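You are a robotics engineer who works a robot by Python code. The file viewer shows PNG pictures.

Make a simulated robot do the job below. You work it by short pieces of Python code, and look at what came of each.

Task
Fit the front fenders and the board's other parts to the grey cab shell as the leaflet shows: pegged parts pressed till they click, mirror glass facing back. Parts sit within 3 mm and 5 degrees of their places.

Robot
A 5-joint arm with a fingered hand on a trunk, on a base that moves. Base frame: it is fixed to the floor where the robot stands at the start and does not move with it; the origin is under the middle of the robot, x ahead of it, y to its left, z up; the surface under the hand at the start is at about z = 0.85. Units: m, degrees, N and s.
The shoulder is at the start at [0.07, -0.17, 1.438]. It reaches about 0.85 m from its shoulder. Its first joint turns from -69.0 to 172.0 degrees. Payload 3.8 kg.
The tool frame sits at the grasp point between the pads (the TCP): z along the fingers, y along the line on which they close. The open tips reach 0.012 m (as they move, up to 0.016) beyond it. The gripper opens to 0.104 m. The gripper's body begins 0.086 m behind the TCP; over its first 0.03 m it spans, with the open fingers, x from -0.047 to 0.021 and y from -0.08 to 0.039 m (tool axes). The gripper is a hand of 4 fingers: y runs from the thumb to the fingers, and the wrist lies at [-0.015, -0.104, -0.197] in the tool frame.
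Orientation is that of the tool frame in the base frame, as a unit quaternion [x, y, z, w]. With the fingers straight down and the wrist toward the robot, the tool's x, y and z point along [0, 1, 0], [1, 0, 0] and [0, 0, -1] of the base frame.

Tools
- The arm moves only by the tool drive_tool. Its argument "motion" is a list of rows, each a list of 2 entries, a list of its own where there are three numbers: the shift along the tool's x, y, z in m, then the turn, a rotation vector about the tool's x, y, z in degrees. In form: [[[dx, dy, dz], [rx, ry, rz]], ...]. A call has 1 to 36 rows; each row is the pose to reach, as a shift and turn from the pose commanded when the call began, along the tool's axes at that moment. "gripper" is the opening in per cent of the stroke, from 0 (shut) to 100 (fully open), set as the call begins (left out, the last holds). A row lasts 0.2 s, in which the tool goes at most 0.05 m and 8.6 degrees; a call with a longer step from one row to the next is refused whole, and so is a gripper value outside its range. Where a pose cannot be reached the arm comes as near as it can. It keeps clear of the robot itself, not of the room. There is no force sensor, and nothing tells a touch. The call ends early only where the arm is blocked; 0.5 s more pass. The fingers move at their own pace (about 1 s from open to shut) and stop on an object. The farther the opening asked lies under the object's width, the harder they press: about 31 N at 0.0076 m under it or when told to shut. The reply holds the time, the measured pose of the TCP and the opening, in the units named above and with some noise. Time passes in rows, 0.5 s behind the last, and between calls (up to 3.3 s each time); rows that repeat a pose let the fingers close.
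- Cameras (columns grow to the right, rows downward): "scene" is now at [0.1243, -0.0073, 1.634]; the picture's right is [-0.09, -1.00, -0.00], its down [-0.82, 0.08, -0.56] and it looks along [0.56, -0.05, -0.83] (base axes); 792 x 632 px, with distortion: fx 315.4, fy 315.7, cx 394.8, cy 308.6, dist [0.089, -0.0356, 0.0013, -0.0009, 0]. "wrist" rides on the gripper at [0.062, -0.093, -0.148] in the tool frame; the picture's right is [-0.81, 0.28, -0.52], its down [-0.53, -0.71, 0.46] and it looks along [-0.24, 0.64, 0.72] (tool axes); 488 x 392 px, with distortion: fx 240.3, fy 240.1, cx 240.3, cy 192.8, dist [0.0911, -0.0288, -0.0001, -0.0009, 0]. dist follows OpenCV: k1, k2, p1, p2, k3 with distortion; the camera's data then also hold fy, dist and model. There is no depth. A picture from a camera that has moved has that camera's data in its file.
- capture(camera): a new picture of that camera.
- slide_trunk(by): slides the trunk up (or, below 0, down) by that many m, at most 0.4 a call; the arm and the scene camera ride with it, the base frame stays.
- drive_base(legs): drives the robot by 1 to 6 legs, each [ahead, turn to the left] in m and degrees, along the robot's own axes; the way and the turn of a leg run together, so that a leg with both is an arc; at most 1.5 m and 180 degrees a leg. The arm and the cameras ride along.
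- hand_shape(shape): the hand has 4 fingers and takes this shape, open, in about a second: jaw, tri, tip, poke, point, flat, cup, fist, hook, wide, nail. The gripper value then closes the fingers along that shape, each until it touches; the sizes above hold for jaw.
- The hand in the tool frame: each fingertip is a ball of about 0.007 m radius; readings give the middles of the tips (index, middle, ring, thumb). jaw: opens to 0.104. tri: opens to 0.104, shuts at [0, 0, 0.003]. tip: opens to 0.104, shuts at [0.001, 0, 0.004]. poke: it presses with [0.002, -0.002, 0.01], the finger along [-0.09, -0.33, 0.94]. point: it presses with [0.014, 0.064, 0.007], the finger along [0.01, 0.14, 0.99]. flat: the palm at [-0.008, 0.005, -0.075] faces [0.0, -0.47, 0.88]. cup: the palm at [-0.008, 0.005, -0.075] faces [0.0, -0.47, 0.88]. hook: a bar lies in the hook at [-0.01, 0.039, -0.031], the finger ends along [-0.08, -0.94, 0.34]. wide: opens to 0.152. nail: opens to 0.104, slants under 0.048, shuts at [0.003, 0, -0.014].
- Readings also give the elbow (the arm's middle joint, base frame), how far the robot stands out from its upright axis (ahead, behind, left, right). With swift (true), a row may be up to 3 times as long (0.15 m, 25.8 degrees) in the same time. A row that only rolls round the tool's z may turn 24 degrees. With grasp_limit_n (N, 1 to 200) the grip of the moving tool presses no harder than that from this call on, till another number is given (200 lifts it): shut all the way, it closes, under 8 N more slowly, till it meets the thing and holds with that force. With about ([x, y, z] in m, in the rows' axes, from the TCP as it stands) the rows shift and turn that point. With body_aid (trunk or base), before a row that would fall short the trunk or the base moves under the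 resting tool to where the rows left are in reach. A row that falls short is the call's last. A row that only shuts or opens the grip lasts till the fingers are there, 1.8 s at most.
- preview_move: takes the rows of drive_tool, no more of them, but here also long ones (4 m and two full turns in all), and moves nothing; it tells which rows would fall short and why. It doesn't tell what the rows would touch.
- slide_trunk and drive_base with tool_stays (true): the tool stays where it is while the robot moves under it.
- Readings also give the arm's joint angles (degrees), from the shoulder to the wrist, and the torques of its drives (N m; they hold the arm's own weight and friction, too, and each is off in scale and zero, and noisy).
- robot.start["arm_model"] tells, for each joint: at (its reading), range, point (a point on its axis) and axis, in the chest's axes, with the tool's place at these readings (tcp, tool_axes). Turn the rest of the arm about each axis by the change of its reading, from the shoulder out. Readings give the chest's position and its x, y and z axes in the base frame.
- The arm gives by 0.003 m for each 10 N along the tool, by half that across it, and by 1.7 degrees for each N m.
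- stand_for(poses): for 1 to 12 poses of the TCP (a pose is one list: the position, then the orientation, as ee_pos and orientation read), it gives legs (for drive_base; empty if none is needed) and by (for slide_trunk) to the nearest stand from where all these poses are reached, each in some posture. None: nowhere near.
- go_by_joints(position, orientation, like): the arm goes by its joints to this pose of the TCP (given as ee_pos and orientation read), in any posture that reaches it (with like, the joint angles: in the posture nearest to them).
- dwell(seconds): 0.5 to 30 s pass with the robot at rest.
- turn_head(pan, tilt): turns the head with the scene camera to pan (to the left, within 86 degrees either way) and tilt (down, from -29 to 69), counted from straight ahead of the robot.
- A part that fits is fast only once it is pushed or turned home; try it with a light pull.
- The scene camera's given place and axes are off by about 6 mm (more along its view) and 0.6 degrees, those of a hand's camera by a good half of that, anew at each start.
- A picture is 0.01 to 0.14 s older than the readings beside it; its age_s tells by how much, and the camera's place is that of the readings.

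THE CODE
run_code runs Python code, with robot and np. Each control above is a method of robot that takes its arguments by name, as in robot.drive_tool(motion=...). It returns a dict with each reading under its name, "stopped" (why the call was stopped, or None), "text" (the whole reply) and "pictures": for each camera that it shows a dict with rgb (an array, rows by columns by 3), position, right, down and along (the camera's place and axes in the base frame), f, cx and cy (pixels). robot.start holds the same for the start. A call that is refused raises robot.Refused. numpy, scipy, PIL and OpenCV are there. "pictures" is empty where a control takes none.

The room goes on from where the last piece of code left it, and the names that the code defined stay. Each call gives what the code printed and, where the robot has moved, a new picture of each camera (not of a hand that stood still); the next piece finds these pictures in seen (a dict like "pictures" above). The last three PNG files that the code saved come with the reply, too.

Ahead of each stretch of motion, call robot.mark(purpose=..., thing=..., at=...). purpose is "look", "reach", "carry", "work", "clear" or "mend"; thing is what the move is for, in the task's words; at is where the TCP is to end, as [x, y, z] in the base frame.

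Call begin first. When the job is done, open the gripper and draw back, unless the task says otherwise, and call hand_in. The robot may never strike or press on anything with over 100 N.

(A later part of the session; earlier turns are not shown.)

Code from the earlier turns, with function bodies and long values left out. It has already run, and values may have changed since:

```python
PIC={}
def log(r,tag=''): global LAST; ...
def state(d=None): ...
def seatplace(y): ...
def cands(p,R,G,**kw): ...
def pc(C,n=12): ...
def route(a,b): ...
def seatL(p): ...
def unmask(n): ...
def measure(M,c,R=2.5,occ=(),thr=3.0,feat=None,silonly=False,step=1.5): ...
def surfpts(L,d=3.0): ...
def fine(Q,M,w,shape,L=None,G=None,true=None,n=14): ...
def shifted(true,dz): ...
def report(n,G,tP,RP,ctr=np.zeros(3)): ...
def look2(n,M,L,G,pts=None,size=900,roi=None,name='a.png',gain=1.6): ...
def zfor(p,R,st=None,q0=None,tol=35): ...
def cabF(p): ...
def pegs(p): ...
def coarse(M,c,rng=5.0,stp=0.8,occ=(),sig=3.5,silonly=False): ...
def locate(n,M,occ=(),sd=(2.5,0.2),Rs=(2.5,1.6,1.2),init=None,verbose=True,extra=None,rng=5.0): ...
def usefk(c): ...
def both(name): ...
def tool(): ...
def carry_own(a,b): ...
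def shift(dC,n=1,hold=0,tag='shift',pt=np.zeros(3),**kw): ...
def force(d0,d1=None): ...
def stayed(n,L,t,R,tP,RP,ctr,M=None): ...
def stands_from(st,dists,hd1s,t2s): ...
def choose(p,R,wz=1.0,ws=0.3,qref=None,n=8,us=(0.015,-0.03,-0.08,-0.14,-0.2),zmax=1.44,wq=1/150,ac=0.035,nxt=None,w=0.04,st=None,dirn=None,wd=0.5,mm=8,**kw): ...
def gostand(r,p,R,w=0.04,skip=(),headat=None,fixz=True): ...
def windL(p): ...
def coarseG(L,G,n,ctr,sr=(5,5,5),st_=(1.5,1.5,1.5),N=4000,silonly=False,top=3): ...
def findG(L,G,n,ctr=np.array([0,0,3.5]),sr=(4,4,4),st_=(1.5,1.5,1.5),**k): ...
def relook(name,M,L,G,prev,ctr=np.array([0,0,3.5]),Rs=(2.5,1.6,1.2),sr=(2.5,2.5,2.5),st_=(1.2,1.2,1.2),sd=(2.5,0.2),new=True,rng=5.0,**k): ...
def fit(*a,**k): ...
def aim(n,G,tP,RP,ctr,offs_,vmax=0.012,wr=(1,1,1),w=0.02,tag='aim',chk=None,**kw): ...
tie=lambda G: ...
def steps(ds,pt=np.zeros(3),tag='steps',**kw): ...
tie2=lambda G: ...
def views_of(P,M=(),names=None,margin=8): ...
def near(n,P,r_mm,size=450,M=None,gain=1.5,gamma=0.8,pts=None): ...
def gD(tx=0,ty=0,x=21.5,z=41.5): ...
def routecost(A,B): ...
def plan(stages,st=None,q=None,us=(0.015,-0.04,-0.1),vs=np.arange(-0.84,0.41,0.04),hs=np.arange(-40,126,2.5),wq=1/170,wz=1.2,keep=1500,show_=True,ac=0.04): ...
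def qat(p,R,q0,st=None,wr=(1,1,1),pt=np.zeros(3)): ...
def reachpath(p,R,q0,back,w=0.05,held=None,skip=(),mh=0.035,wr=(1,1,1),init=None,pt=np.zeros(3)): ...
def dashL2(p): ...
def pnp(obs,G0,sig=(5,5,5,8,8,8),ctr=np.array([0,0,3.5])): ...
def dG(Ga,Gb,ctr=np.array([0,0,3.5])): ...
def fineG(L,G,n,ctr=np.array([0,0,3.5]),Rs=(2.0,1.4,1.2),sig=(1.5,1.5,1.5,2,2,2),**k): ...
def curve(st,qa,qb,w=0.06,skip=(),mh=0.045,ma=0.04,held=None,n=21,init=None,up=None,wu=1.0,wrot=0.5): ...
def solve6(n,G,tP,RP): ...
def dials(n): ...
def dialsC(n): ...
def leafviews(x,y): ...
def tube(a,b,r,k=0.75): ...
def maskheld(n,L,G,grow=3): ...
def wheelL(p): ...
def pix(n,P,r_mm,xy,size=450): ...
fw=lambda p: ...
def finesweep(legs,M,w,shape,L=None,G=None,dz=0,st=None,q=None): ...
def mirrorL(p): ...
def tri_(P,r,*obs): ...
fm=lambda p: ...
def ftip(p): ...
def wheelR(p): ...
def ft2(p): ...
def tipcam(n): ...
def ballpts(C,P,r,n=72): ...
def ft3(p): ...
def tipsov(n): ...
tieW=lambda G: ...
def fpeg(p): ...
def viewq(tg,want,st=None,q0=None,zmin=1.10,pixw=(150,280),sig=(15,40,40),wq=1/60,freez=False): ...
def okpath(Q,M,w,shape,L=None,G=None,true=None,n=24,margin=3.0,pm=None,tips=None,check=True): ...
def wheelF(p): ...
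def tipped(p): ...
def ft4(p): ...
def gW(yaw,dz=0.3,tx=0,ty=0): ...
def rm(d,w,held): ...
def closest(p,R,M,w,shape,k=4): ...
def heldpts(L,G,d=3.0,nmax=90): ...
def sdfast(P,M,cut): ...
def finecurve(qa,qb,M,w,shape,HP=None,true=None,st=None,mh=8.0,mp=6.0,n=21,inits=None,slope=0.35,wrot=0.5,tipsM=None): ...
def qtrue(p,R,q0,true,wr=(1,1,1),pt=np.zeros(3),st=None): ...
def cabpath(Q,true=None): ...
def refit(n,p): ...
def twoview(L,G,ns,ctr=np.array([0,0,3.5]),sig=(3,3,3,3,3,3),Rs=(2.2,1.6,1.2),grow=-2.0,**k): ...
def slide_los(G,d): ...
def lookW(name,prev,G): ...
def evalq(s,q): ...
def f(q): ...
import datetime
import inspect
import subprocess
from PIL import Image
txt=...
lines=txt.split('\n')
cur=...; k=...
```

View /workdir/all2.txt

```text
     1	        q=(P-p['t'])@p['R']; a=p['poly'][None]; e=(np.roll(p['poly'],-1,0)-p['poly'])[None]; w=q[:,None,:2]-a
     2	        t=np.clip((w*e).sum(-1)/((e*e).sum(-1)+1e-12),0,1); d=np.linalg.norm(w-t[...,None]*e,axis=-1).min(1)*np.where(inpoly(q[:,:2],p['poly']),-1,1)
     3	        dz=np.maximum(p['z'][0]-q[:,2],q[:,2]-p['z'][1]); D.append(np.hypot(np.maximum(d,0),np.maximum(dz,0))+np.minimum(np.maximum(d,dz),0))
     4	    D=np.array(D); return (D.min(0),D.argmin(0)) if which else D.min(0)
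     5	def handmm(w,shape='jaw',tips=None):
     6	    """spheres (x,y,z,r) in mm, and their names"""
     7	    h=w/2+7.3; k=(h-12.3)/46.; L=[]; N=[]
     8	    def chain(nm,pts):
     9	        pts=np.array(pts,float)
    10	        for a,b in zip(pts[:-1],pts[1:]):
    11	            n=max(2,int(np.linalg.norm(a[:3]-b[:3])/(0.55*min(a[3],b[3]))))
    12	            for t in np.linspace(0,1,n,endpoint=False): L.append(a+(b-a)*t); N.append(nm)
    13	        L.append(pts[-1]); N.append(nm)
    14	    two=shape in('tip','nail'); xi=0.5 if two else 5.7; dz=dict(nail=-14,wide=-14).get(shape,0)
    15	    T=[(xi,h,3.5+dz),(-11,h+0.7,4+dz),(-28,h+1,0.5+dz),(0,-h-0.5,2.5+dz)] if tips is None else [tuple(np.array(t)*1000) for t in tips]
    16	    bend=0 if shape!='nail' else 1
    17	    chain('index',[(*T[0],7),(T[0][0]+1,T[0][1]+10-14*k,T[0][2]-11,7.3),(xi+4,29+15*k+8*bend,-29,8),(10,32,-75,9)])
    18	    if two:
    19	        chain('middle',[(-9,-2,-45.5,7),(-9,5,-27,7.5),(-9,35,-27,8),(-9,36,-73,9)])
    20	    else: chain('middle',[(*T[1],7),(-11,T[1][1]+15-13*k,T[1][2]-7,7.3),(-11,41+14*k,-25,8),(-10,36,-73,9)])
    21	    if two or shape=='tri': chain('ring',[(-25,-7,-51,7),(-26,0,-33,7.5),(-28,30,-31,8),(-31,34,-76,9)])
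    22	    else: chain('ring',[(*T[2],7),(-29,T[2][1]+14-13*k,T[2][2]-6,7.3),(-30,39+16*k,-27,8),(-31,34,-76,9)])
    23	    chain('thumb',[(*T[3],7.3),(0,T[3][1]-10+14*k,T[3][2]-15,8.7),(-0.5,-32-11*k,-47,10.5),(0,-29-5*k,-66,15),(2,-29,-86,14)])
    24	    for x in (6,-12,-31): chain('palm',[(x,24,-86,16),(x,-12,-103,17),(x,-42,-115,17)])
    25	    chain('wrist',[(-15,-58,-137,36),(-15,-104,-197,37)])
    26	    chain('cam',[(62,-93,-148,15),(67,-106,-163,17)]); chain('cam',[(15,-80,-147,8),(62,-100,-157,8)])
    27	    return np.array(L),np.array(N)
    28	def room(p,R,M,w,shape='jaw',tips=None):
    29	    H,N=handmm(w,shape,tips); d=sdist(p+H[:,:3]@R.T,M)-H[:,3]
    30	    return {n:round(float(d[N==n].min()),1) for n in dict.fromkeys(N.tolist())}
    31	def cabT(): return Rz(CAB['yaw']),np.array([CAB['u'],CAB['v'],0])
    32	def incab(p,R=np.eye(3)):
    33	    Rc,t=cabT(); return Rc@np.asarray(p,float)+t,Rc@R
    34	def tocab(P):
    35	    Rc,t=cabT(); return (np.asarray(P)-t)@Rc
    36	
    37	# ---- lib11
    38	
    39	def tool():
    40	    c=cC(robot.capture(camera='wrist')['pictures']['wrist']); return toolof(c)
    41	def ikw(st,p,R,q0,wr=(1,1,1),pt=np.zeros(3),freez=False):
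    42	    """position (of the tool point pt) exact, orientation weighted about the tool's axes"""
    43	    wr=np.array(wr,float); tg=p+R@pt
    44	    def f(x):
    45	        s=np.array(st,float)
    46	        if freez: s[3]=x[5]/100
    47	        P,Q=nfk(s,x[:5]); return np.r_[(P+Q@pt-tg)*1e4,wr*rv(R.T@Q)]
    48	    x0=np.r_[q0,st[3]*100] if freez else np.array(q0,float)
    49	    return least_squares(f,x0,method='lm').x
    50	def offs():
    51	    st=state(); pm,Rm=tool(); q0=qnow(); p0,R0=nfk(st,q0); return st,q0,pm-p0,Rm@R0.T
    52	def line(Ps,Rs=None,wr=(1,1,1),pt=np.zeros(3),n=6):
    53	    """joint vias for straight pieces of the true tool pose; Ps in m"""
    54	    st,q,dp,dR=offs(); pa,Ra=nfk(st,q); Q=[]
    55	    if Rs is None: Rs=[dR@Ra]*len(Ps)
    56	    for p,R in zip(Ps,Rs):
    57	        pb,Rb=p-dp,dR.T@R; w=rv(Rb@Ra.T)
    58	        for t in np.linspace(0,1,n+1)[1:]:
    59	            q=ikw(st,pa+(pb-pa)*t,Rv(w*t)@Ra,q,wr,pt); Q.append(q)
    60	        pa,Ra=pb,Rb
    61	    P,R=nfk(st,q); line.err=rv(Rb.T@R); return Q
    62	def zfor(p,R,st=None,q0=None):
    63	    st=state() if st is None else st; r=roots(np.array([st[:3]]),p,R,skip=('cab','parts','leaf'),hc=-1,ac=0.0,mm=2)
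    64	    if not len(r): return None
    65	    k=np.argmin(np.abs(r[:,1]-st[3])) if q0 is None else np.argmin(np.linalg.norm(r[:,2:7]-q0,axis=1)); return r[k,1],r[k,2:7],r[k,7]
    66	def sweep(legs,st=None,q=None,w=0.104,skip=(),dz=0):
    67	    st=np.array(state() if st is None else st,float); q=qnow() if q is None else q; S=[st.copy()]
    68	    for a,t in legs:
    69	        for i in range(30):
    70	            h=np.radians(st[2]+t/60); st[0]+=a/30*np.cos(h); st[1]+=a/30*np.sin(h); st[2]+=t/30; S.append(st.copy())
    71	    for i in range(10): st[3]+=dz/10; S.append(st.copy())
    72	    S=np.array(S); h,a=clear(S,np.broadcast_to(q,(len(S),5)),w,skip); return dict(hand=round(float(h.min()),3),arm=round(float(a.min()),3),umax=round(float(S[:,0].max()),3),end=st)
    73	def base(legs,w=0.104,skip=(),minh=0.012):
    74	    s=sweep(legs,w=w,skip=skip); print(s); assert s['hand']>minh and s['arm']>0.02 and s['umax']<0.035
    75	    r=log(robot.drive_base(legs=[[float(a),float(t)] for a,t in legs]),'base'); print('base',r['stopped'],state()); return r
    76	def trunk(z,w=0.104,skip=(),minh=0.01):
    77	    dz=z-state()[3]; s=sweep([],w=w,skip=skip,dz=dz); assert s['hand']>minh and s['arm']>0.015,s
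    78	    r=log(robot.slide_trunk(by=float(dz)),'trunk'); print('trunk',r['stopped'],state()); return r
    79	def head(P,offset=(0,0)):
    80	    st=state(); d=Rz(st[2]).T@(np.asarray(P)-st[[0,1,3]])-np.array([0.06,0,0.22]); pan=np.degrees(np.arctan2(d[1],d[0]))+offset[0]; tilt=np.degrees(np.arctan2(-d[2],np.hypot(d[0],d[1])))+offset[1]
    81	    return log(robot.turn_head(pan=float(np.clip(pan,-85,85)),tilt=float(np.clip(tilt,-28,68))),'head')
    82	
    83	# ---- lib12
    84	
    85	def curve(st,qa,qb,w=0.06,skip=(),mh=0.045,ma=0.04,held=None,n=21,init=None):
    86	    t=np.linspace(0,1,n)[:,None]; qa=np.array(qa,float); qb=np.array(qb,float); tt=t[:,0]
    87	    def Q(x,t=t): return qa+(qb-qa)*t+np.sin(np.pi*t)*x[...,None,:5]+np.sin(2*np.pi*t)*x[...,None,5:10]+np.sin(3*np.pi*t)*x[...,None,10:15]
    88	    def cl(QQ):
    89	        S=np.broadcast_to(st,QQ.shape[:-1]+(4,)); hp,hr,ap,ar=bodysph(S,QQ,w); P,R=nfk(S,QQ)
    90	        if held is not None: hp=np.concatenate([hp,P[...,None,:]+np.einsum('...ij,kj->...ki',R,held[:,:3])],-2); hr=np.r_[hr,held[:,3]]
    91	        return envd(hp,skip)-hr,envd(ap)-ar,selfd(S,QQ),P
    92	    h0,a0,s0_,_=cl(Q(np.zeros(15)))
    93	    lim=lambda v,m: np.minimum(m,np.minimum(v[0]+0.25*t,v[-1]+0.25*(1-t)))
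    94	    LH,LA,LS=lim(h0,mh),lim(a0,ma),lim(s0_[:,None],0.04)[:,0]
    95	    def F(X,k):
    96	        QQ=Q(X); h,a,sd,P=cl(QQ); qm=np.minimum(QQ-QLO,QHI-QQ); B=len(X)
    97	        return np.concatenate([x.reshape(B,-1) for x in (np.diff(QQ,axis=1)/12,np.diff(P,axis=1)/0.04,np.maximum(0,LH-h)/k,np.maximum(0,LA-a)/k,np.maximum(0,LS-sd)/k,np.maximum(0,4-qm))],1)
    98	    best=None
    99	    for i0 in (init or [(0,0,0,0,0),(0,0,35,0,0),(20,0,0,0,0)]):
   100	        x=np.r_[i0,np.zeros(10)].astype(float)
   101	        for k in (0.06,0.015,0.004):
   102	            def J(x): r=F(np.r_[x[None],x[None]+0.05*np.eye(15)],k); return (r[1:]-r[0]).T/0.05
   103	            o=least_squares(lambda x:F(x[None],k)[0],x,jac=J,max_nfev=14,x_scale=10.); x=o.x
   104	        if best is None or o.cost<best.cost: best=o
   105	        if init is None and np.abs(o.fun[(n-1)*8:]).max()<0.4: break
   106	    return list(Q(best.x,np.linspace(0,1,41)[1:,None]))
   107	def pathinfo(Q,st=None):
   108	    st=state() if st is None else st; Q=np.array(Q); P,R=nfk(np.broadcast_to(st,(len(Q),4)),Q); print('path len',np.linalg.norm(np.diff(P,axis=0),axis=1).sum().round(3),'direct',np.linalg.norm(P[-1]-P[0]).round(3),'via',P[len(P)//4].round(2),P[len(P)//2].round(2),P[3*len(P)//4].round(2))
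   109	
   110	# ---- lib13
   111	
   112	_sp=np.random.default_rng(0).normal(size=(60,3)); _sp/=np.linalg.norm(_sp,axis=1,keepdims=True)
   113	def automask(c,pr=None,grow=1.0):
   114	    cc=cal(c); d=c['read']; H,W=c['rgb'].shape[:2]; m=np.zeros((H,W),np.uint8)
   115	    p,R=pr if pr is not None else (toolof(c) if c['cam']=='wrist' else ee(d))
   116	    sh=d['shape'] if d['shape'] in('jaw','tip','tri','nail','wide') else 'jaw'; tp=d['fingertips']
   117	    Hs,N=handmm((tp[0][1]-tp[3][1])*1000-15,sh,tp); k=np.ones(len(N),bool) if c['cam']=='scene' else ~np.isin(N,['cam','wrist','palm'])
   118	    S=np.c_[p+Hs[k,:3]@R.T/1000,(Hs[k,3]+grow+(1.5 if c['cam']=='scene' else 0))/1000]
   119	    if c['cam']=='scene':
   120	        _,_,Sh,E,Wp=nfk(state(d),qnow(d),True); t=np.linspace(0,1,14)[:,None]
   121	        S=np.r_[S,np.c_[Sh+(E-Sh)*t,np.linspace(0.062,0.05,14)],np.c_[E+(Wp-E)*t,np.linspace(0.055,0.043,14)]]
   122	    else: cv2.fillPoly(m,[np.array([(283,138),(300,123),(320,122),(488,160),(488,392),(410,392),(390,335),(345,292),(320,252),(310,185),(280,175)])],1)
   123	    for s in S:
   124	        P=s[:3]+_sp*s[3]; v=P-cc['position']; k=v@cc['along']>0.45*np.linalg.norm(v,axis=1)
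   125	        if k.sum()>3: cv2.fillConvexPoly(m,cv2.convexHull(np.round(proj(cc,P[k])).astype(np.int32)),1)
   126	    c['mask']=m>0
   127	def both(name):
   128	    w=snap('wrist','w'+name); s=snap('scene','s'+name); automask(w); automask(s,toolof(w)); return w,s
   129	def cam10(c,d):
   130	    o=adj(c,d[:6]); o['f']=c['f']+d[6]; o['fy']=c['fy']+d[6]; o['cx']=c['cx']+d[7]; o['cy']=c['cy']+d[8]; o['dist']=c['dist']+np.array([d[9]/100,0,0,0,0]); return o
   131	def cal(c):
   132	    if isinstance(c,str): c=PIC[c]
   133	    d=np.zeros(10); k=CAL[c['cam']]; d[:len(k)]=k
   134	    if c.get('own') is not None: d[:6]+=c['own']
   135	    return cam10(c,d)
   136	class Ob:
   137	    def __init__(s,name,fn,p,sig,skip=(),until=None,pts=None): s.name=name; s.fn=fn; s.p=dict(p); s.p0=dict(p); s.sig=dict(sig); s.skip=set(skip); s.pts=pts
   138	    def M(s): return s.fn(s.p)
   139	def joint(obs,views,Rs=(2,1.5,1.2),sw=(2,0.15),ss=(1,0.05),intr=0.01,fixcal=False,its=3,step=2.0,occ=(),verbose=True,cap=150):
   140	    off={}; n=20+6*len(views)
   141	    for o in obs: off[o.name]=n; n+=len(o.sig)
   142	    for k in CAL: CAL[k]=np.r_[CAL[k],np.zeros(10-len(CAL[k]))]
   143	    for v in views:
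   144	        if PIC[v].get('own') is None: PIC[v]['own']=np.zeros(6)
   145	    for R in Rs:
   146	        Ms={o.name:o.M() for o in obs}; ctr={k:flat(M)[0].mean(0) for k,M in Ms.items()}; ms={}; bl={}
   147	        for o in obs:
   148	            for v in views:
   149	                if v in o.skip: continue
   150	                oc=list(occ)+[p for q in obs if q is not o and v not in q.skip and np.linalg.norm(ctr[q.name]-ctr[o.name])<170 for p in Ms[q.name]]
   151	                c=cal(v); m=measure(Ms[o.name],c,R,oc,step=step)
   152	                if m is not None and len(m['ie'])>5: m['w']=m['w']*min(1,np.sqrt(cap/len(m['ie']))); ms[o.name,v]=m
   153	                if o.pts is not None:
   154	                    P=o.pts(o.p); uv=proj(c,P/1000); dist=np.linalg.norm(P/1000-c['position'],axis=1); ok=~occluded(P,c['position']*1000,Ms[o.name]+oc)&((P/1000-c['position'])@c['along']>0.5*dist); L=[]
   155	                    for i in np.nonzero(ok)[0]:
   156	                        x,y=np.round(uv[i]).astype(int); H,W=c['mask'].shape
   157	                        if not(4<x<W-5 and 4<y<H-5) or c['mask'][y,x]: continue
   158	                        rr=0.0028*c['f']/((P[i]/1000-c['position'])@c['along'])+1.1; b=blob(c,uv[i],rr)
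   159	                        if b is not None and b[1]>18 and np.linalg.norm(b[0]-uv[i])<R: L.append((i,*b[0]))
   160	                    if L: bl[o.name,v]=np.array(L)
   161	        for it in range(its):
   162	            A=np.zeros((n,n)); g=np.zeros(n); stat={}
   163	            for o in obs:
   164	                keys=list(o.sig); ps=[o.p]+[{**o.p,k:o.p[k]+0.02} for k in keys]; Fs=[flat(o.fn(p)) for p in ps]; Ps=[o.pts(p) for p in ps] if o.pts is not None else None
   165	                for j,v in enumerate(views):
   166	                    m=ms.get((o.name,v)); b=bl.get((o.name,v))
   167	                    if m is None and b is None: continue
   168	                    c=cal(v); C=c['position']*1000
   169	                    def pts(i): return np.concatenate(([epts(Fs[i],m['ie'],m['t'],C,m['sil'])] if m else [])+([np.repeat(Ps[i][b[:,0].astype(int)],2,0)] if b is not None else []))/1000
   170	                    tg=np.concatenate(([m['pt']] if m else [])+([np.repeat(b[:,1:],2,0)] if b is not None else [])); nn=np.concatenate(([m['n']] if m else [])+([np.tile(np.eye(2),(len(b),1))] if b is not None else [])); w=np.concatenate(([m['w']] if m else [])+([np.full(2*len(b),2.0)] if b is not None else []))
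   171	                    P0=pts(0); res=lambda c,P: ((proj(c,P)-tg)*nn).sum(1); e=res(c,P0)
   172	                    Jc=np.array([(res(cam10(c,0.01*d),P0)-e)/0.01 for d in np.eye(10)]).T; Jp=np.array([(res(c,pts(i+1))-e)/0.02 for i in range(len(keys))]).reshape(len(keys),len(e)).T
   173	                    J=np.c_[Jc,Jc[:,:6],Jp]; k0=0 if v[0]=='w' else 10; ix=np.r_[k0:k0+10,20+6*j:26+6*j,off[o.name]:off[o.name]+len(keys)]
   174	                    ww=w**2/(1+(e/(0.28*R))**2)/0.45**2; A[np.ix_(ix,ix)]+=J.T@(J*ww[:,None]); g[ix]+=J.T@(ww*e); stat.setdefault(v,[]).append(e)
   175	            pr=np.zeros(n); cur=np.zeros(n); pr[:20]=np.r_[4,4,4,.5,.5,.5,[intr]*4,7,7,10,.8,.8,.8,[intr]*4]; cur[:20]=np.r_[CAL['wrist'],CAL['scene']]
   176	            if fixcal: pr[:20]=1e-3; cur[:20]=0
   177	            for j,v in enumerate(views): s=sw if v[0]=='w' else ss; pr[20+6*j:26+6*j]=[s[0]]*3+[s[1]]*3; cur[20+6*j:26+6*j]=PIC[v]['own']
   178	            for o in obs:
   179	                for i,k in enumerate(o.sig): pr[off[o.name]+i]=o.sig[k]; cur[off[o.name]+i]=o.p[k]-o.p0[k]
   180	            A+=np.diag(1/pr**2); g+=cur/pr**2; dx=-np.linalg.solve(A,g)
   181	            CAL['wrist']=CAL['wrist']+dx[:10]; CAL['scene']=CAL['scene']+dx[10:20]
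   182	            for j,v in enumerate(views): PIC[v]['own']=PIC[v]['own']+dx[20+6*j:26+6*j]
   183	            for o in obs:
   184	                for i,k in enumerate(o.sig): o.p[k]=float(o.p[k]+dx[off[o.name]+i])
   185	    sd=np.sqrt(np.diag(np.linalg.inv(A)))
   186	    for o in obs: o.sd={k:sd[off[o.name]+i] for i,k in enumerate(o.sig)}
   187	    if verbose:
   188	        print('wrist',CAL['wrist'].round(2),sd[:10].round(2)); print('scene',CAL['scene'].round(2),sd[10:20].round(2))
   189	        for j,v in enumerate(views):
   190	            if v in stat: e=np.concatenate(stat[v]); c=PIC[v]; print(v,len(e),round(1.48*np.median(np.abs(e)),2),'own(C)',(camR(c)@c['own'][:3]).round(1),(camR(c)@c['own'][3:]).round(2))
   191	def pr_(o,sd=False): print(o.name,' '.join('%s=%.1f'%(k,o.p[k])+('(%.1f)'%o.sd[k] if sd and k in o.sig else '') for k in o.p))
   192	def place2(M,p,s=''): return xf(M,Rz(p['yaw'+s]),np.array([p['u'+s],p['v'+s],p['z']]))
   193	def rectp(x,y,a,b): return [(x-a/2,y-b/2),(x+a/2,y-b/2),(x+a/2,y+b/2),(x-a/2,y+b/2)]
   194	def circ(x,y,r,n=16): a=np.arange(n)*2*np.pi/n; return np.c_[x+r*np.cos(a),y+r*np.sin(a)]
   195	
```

View /workdir/all3.txt

```text
     1	# part frames of wall parts: x to the viewer's right, y up, z out of the face; z=0 is the back
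     2	def doorL(p,s):   # s=+1: front (cut) end at +x
     3	    L,H=p['L']/2,p['H']/2; poly=[(-L,-H),(L,-H),(L,H-p['cy']),(L-p['cx'],H),(-L,H)]
     4	    return [prism([(s*x,y) for x,y in poly],0,p['t'],rho=0.6),decal(rectp(s*p['sx'],p['sy'],p['sl'],p['sw']),p['t']+0.3),decal(rectp(s*p['hx'],p['hy'],p['hl'],p['hw']),p['t']+1)]
     5	def panelL(p):
     6	    H=p['H']/2; return [prism([(p['x0'],-H),(p['x1'],-H),(p['x2'],H),(p['x3'],H)],0,p['t'],rho=0.6),decal(rectp(0,p['sy'],p['sl'],p['sw']),p['t']+0.3)]
     7	def bumperL(p): return [cbox(0,0,p['L'],p['H'],0,p['t'],rho=1.2),decal(rectp(0,p['wy'],p['wl'],p['ww']),p['t']+0.4)]+[decal(rectp(s*p['ox'],p['oy'],p['ol'],p['ow']),p['t']+0.4) for s in(1,-1)]
     8	def grilleL(p): return [cbox(0,0,p['L'],p['H'],0,p['t'],rho=1.0)]
     9	def lampL(p): return [cbox(0,0,p['L'],p['H'],0,p['t'],rho=1.2)]+[decal(circ(s*p['lx'],p['ly'],p['lr']),p['t']+p['lz']) for s in(1,-1)]
    10	def roofL(p):  # x to the rear
    11	    return [cbox(0,0,p['L'],p['W'],0,p['t'],rho=0.6),cbox(p['kx'],0,p['kl'],p['kw'],p['t']-1,p['kh'],rho=1.2),decal([(-p['L']/2-p['vl'],-p['vw']/2),(-p['L']/2,-p['vw']/2),(-p['L']/2,p['vw']/2),(-p['L']/2-p['vl'],p['vw']/2)],p['vz'])]
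    12	def roofP(p): return np.array([(p['bx'],p['by'],p['pz']),(p['bx'],-p['by'],p['pz']),(p['hx'],p['hy'],p['pz']),(p['hx'],-p['hy'],p['pz'])])
    13	def dashL(p):  # x to the rear, y to the left seen from the front
    14	    return [cbox(0,0,p['T'],p['L'],0,p['H'],rho=1.0),box(p['T']/2-1,p['T']/2+p['bl'],p['by']-p['bw']/2,p['by']+p['bw']/2,p['b0'],p['b1'],rho=0.8)]+[decal(circ(0,p['dy']+k*p['dd'],p['dr']),p['H']+0.6) for k in(-1,0,1)]
    15	def dashP(p): return np.array([(p['px'],p['by'],p['b1']+3.3)])
    16	def pl2(P,p,s=''): return P@Rz(p['yaw'+s]).T+np.array([p['u'+s],p['v'+s],p['z']])
    17	
    18	# ---- lib14
    19	
    20	def truetool(n):
    21	    c=PIC[n]; return toolof(adj(c,c['own'])) if c.get('own') is not None else toolof(c)
    22	def offs(true=None):
    23	    st=state(); pm,Rm=tool() if true is None else true; q0=qnow(); p0,R0=nfk(st,q0); return st,q0,pm-p0,Rm@R0.T
    24	def line(Ps,Rs=None,wr=(1,1,1),pt=np.zeros(3),n=6,true=None):
    25	    """joint vias for straight pieces of the true tool pose; Ps in m"""
    26	    st,q,dp,dR=offs(true); pa,Ra=nfk(st,q); Q=[]
    27	    if Rs is None: Rs=[dR@Ra]*len(Ps)
    28	    for p,R in zip(Ps,Rs):
    29	        pb,Rb=p-dp,dR.T@R; w=rv(Rb@Ra.T)
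    30	        for t in np.linspace(0,1,n+1)[1:]:
    31	            q=ikw(st,pa+(pb-pa)*t,Rv(w*t)@Ra,q,wr,pt); Q.append(q)
    32	        pa,Ra=pb,Rb
    33	    P,R=nfk(st,q); line.err=rv(Rb.T@R); print('orientation left over (tool axes)',line.err.round(2)); return Q
    34	def locate(n,M,occ=(),sd=(2.5,0.2),Rs=(4,2.5,1.5,1.2),init=None,verbose=True,extra=None):
    35	    """fit the picture's own camera correction to the fixed model M"""
    36	    c=PIC[n]; c['own']=np.zeros(6) if init is None else np.array(init,float); i0=c['own'].copy()
    37	    fit(lambda p:M,{}, {},[n],Rs=Rs,occ=occ,own=np.array([sd[0]]*3+[sd[1]]*3),verbose=False,extra=extra); c['own']=i0+fit.own[0]
    38	    if verbose:
    39	        m=fit.ms[0]; cc=cal(n); e=((proj(cc,epts(flat(M),m['ie'],m['t'],cc['position']*1000,m['sil'])/1000)-m['pt'])*m['n']).sum(1)
    40	        p,R=toolof(c); pt,Rt=truetool(n); pe,Re=ee(c['read']); print(n,'n',len(e),'mad %.2f'%(1.48*np.median(np.abs(e))),'true-cam',((pt-p)*1000).round(2),rv(Rt@R.T).round(2),'ee-cam',((pe-p)*1000).round(1))
    41	    return truetool(n)
    42	def carry_own(a,b):
    43	    """start value for picture b from the world error found in picture a"""
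    44	    ca,cb=PIC[a],PIC[b]; M=camR(cb).T@camR(ca); return np.r_[M@ca['own'][:3],M@ca['own'][3:]]
    45	def tipsov(n): p,R=truetool('w'+n[1:]); return np.array([p+R@np.array(f) for f in PIC[n]['read']['fingertips']])*1000
    46	
    47	# ---- lib15
    48	
    49	def inhand(L,G0,views,sig=(3,3,3,5,5,5),Rs=(5,3,2,1.3),ctr=np.zeros(3),free=None,p0=None,extra=None,feat=None,silonly=False,occ=()):
    50	    """G=(t mm,R): the part's frame in the tool frame. L: model list, or function of shape parameters"""
    51	    t0,R0=G0; ks=['tx','ty','tz','rx','ry','rz']
    52	    def G(p):
    53	        dR=Rv([p['rx'],p['ry'],p['rz']]); return dR@(t0-ctr)+ctr+np.array([p['tx'],p['ty'],p['tz']]),dR@R0
    54	    TT={v:truetool('w'+v[1:]) for v in views}
    55	    def fn(p,cam):
    56	        t,R=G(p); pt,Rt=TT[cam['name']]; return xf(L(p) if callable(L) else L,Rt@R,pt*1000+Rt@t)
    57	    sg=dict(zip(ks,sig)); sg.update(free or {}); p={**dict.fromkeys(ks,0.),**(p0 or {})}
    58	    p=fit(fn,p,sg,views,Rs=Rs,step=1.0,extra=(None if extra is None else lambda p,cs:extra(G(p))),feat=feat,silonly=silonly,occ=occ); inhand.p=p; inhand.Ms=fit.Ms
    59	    return G(p)
    60	def Gfrom(n,t,R):
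    61	    pt,Rt=truetool(n); return Rt.T@(t-pt*1000),Rt.T@R
    62	def toolfor(G,t,R):
    63	    """tool pose (m) that puts the held part at t (mm), R"""
    64	    Rt=R@G[1].T; return (t-Rt@G[0])/1000,Rt
    65	def partat(n,G):
    66	    pt,Rt=truetool(n); return pt*1000+Rt@G[0],Rt@G[1]
    67	def heldsph(L,G):
    68	    V=np.unique(np.round(flat(L)[0],1),axis=0); V=V[np.linspace(0,len(V)-1,min(len(V),24)).astype(int)]; return np.c_[(V@G[1].T+G[0])/1000,np.full(len(V),0.002)]
    69	
    70	# ---- lib16
    71	
    72	def sens(S,p,R,br):
    73	    _,r0,_=nik(S,p,R,br); return np.stack([(nik(S,p+0.001*e,R,br)[1]-r0)*10 for e in np.eye(3)],-1)
    74	def cands(p,R,G,**kw):
    75	    """rows: u,v,h,z,q1..q5,sens(3),hand,arm"""
    76	    kw.setdefault('skip',('cab','parts','leaf')); kw.setdefault('hc',-0.02); out=[]
    77	    for br in (0,1):
    78	        r=roots(G,p,R,brs=(br,),**kw)
    79	        if len(r): S=np.c_[G[r[:,0].astype(int)],r[:,1]]; out.append(np.c_[S,r[:,2:7],sens(S,p,R,br),r[:,8:10]])
    80	    return np.concatenate(out) if out else np.zeros((0,14))
    81	def pc(C,n=12):
    82	    for r in C[:n]: print('  u %.2f v %.2f h %3.0f z %.3f q'%tuple(r[:4]),r[4:9].round(0),'sens',r[9:12].round(1),'arm %.3f'%r[13])
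    83	def route(a,b):
    84	    """legs from base pose a to b (u,v,h), and a cost"""
    85	    d=np.array(b[:2])-np.array(a[:2]); L=np.linalg.norm(d)
    86	    if L<0.012: return [[0,wrap(b[2]-a[2])]],abs(wrap(b[2]-a[2]))/90*0.7
    87	    best=None
    88	    for s in (1,-1):
    89	        hd=np.degrees(np.arctan2(s*d[1],s*d[0])); t1=wrap(hd-a[2]); t2=wrap(b[2]-hd); c=(abs(t1)+abs(t2))/90*0.7+L+0.1
    90	        if best is None or c<best[1]: best=([l for l in [[0,t1],[s*L,0],[0,t2]] if abs(l[0])>0 or abs(l[1])>0.4],c)
    91	    return best
    92	
    93	# ---- lib17
    94	
    95	def surfpts(L,d=3.0):
    96	    A,B,_,_,_=flat([p for p in L if p['solid']]); return np.concatenate([np.linspace(a,b,max(2,int(np.linalg.norm(a-b)/d))) for a,b in zip(A,B)])
    97	def fine(Q,M,w,shape,L=None,G=None,true=None,n=14):
    98	    st,q0,dp,dR=offs(true); QQ=densepath([q0]+list(Q),n); out={}; SP=None if L is None else surfpts(L)@G[1].T+G[0]
    99	    for q in QQ:
   100	        p,R=nfk(st,q); p=(p+dp)*1000; R=dR@R; r=room(p,R,M,w,shape)
   101	        if SP is not None: r['part']=round(float(sdist(p+SP@R.T,M).min()),1)
   102	        for k in r: out[k]=min(out.get(k,1e9),r[k])
   103	    print('room',out); return out
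   104	def shifted(true,dz): return true[0]+np.array([0,0,dz]),true[1]
   105	def report(n,G,tP,RP,ctr=np.zeros(3)):
   106	    t,R=partat(n,G); e=RP.T@(t+R@ctr-tP-RP@ctr); print(n,'part off its place (part axes): mm',e.round(2),'deg',rv(RP.T@R).round(2)); return e
   107	def relook(name,M,L,G,prev,ctr=np.array([0,0,3.5]),Rs=(4,2.5,1.5,1.2),sig=(2,2,2,3,3,3),RsG=(3,1.8,1.2),sd=(2.5,0.2)):
   108	    both(name); n='w'+name
   109	    if L is not None:
   110	        G=inhand(L,G,[n],ctr=ctr,Rs=RsG,sig=sig); maskheld(n,L,G)
   111	    locate(n,M,init=carry_own(prev,n) if prev else None,Rs=Rs,sd=sd); unmask(n); return G
   112	def look2(n,M,L,G,pts=None,size=900,roi=None,name='a.png',gain=1.6):
   113	    Mh=[] if L is None else xf(L,*partat('w'+n[1:],G)[::-1]); return overlay(M+Mh,n,size=size,roi=roi,pts=pts,name=name,gain=gain)
   114	
   115	# ---- lib18
   116	
   117	def coarse(M,c,rng=5.0,stp=0.8,occ=(),sig=3.5,silonly=False):
   118	    """best shift of the model (mm, C axes) by oriented edge strength"""
   119	    F,ie,t,sil=samples(M,c,3.0,occ,silonly=silonly)
   120	    if len(ie)>500: k=np.linspace(0,len(ie)-1,500).astype(int); ie,t,sil=ie[k],t[k],sil[k]
   121	    P=epts(F,ie,t,c['position']*1000,sil); uv=proj(c,P/1000); d=proj(c,(P+0.01*(F[1]-F[0])[ie])/1000)-uv; d/=np.linalg.norm(d,axis=1,keepdims=True); n=np.c_[-d[:,1],d[:,0]]
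   122	    I=cv2.GaussianBlur(np.log(c['rgb'].astype(np.float32)+12),(0,0),1.0); gx=cv2.Sobel(I,cv2.CV_32F,1,0,ksize=3)/8; gy=cv2.Sobel(I,cv2.CV_32F,0,1,ksize=3)/8
   123	    J=np.stack([proj(c,(P+e)/1000)-uv for e in np.eye(3)],-1)
   124	    def score(D):
   125	        X=(uv[None]+np.einsum('kij,nj->nki',J,D)).astype(np.float32); a=cv2.remap(gx,X[...,0],X[...,1],cv2.INTER_LINEAR); b=cv2.remap(gy,X[...,0],X[...,1],cv2.INTER_LINEAR)
   126	        s=np.linalg.norm(a*n[None,:,0,None]+b*n[None,:,1,None],axis=-1); return np.tanh(s/0.1).mean(1)*(1-0.03*(D**2).sum(1)/sig**2)
   127	    g=np.arange(-rng,rng+0.01,stp); D=np.array(np.meshgrid(g,g,g)).reshape(3,-1).T; s=np.concatenate([score(D[i:i+2000]) for i in range(0,len(D),2000)]); return D[s.argmax()]
   128	def locate(n,M,occ=(),sd=(2.5,0.2),Rs=(2.5,1.6,1.2),init=None,verbose=True,extra=None,rng=5.0):
   129	    c=PIC[n]; c['own']=np.zeros(6) if init is None else np.r_[init[:3],0,0,0]
   130	    if rng: c['own'][:3]-=camR(c).T@coarse(M,cal(n),rng,occ=occ)
   131	    i0=c['own'].copy()
   132	    fit(lambda p:M,{}, {},[n],Rs=Rs,occ=occ,own=np.array([sd[0]]*3+[sd[1]]*3),verbose=False,extra=extra); c['own']=i0+fit.own[0]
   133	    if verbose:
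   134	        m=fit.ms[0]; cc=cal(n); e=((proj(cc,epts(flat(M),m['ie'],m['t'],cc['position']*1000,m['sil'])/1000)-m['pt'])*m['n']).sum(1)
   135	        p,R=toolof(c); pt,Rt=truetool(n); pe,Re=ee(c['read']); pf,Rf=nfk(state(c['read']),qnow(c['read'])); print(n,'n',len(e),'mad %.2f'%(1.48*np.median(np.abs(e))),'true-cam',((pt-p)*1000).round(1),rv(Rt@R.T).round(2),'true-ee',((pt-pe)*1000).round(1),'true-fk',((pt-pf)*1000).round(1))
   136	    return truetool(n)
   137	def relook(name,M,L,G,prev,ctr=np.array([0,0,3.5]),Rs=(2.5,1.6,1.2),sig=(2,2,2,3,3,3),RsG=(3,1.8,1.2),sd=(2.5,0.2),new=True,rng=5.0):
   138	    if new: both(name)
   139	    n='w'+name; unmask(n)
   140	    if L is not None:
   141	        G=inhand(L,G,[n],ctr=ctr,Rs=RsG,sig=sig); maskheld(n,L,G)
   142	    locate(n,M,init=carry_own(prev,n) if prev else None,Rs=Rs,sd=sd,rng=rng); unmask(n); return G
   143	
   144	# ---- lib19
   145	
   146	def usefk(c):
   147	    """give the wrist picture the camera pose that follows from the joint readings (less noisy)"""
   148	    d=c['read']; p,R=nfk(state(d),qnow(d)); pc,Rc=toolof(c); R=Rv(0.5*rv(Rc@R.T))@R
   149	    c['given']={k:c[k] for k in ('position','right','down','along')}
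   150	    c['position']=p+R@MOUNT_p; c['right'],c['down'],c['along']=(R@MOUNT_R).T
   151	def both(name):
   152	    w=snap('wrist','w'+name); usefk(w); s=snap('scene','s'+name); automask(w); automask(s,toolof(w)); return w,s
   153	def tool(): return nfk(state(),qnow())
   154	def carry_own(a,b):
   155	    pt,_=truetool(a); d=PIC[a]['read']; pf,_=nfk(state(d),qnow(d)); return np.r_[camR(PIC[b]).T@(pt-pf)*1000,0,0,0]
   156	def shift(dC,n=1,hold=0,tag='shift',pt=np.zeros(3),**kw):
   157	    """shift the commanded tool by dC (mm, C axes) in n rows, staying on the arm's reachable set"""
   158	    st=state(); q=qnow(); p0,R0=nfk(st,q); Ps=[];Rs=[]
   159	    for t in np.linspace(0,1,n+1)[1:]:
   160	        q=ikw(st,p0+np.array(dC,float)*t/1000,R0,q,pt=pt); p,R=nfk(st,q); Ps.append(p); Rs.append(R)
   161	    Ps+=[Ps[-1]]*hold; Rs+=[Rs[-1]]*hold
   162	    r=run_rows((p0,R0),Ps,Rs,tag,**kw); p1,R1=nfk(state(),qnow()); print(tag,'asked',np.round(dC,1),'went',((p1+R1@pt-p0-R0@pt)*1000).round(1),'w',r['gripper_width'],r['stopped'],'tq',np.array(r['joint torques'])[JI]); return r
   163	def force(d0,d1=None):
   164	    """rough force on the tool (N, C axes) from the change of the torques"""
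   165	    d1=d1 or LAST; st=state(d1); q=qnow(d1); p=nfk(st,q)[0]; J=np.array([(nfk(st,q+0.01*e)[0]-p)/np.radians(0.01) for e in np.eye(5)])
   166	    dt=(np.array(d1['joint torques'])-np.array(d0['joint torques']))[JI]; w=np.array([1,1.5,2,6,6]); return np.linalg.lstsq(J*w[:,None],dt*w,rcond=None)[0].round(1)
   167	
   168	# ---- lib20
   169	
   170	def coarseG(L,G,n,ctr,sr=(5,5,5),st_=(1.5,1.5,1.5),N=4000,silonly=False,occ=()):
   171	    c=cal(n); pt,Rt=truetool('w'+n[1:]); pt=pt*1000; M=xf(L,Rt@G[1],pt+Rt@G[0]); F,ie,t,sil=samples(M,c,2.0,occ,silonly=silonly)
   172	    k=sil|(F[4][ie]<0.7); ie,t,sil=ie[k],t[k],sil[k]
   173	    if len(ie)>220: k=np.linspace(0,len(ie)-1,220).astype(int); ie,t,sil=ie[k],t[k],sil[k]
   174	    P=epts(F,ie,t,c['position']*1000,sil); D=(F[1]-F[0])[ie]; uv=proj(c,P/1000); d=proj(c,(P+0.01*D)/1000)-uv; d/=np.linalg.norm(d,axis=1,keepdims=True); nn=np.c_[-d[:,1],d[:,0]]; Pl=(P-pt)@Rt-ctr
   175	    rng=np.random.default_rng(0); sg=np.r_[st_,sr].astype(float); X=rng.normal(size=(N,6))*sg
   176	    for it,bl in enumerate((2.2,1.6,1.1,0.8)):
   177	        I=cv2.GaussianBlur(np.log(c['rgb'].astype(np.float32)+12),(0,0),bl); gx=cv2.Sobel(I,cv2.CV_32F,1,0,ksize=3)/8*bl; gy=cv2.Sobel(I,cv2.CV_32F,0,1,ksize=3)/8*bl
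   178	        W=(np.einsum('nij,kj->nki',Rot.from_rotvec(np.radians(X[:,3:])).as_matrix(),Pl)+ctr+X[:,None,:3])@Rt.T+pt
   179	        U=proj(c,W.reshape(-1,3)/1000).reshape(len(X),-1,2).astype(np.float32); a=cv2.remap(gx,U[...,0],U[...,1],cv2.INTER_LINEAR); b=cv2.remap(gy,U[...,0],U[...,1],cv2.INTER_LINEAR)
   180	        s=np.tanh(np.linalg.norm(a*nn[None,:,0,None]+b*nn[None,:,1,None],axis=-1)/0.15).mean(1)*(1-0.004*((X/sg)**2).sum(1)); o=np.argsort(-s); B=X[o[:40]]
   181	        X=np.r_[B,B[rng.integers(40,size=N//2)]+rng.normal(size=(N//2,6))*sg*0.3/(it+1)]
   182	    x=B[0]; dR=Rv(x[3:]); return dR@(G[0]-ctr)+ctr+x[:3],dR@G[1]
   183	def findG(L,G,n,ctr=np.array([0,0,3.5]),sr=(4,4,4),st_=(1.5,1.5,1.5),**k):
   184	    unmask(n); G1=coarseG(L,G,n,ctr,sr,st_,occ=k.get('occ',())); G2=inhand(L,G1,[n],ctr=ctr,Rs=(2.2,1.5,1.2),sig=(2,2,2,3,3,3),**k)
   185	    print('   change in hand: at ctr',(G2[1]@G[1].T@(ctr-G[0])+G2[0]-ctr).round(1),'deg',rv(G2[1]@G[1].T).round(1)); return G2
   186	def relook(name,M,L,G,prev,ctr=np.array([0,0,3.5]),Rs=(2.5,1.6,1.2),sr=(2.5,2.5,2.5),st_=(1.2,1.2,1.2),sd=(2.5,0.2),new=True,rng=5.0,**k):
   187	    if new: both(name)
   188	    n='w'+name; unmask(n)
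   189	    if L is not None:
   190	        G=findG(L,G,n,ctr,sr,st_,**k); maskheld(n,L,G)
   191	    locate(n,M,init=carry_own(prev,n) if prev else None,Rs=Rs,sd=sd,rng=rng); unmask(n); return G
   192	
   193	# ---- lib21
   194	
   195	def routecost(A,B):
   196	    d=B[None,:,:2]-A[:,None,:2]; L=np.linalg.norm(d,axis=-1); hd=np.degrees(np.arctan2(d[...,1],d[...,0])); ha=A[:,None,2]; hb=B[None,:,2]
   197	
```

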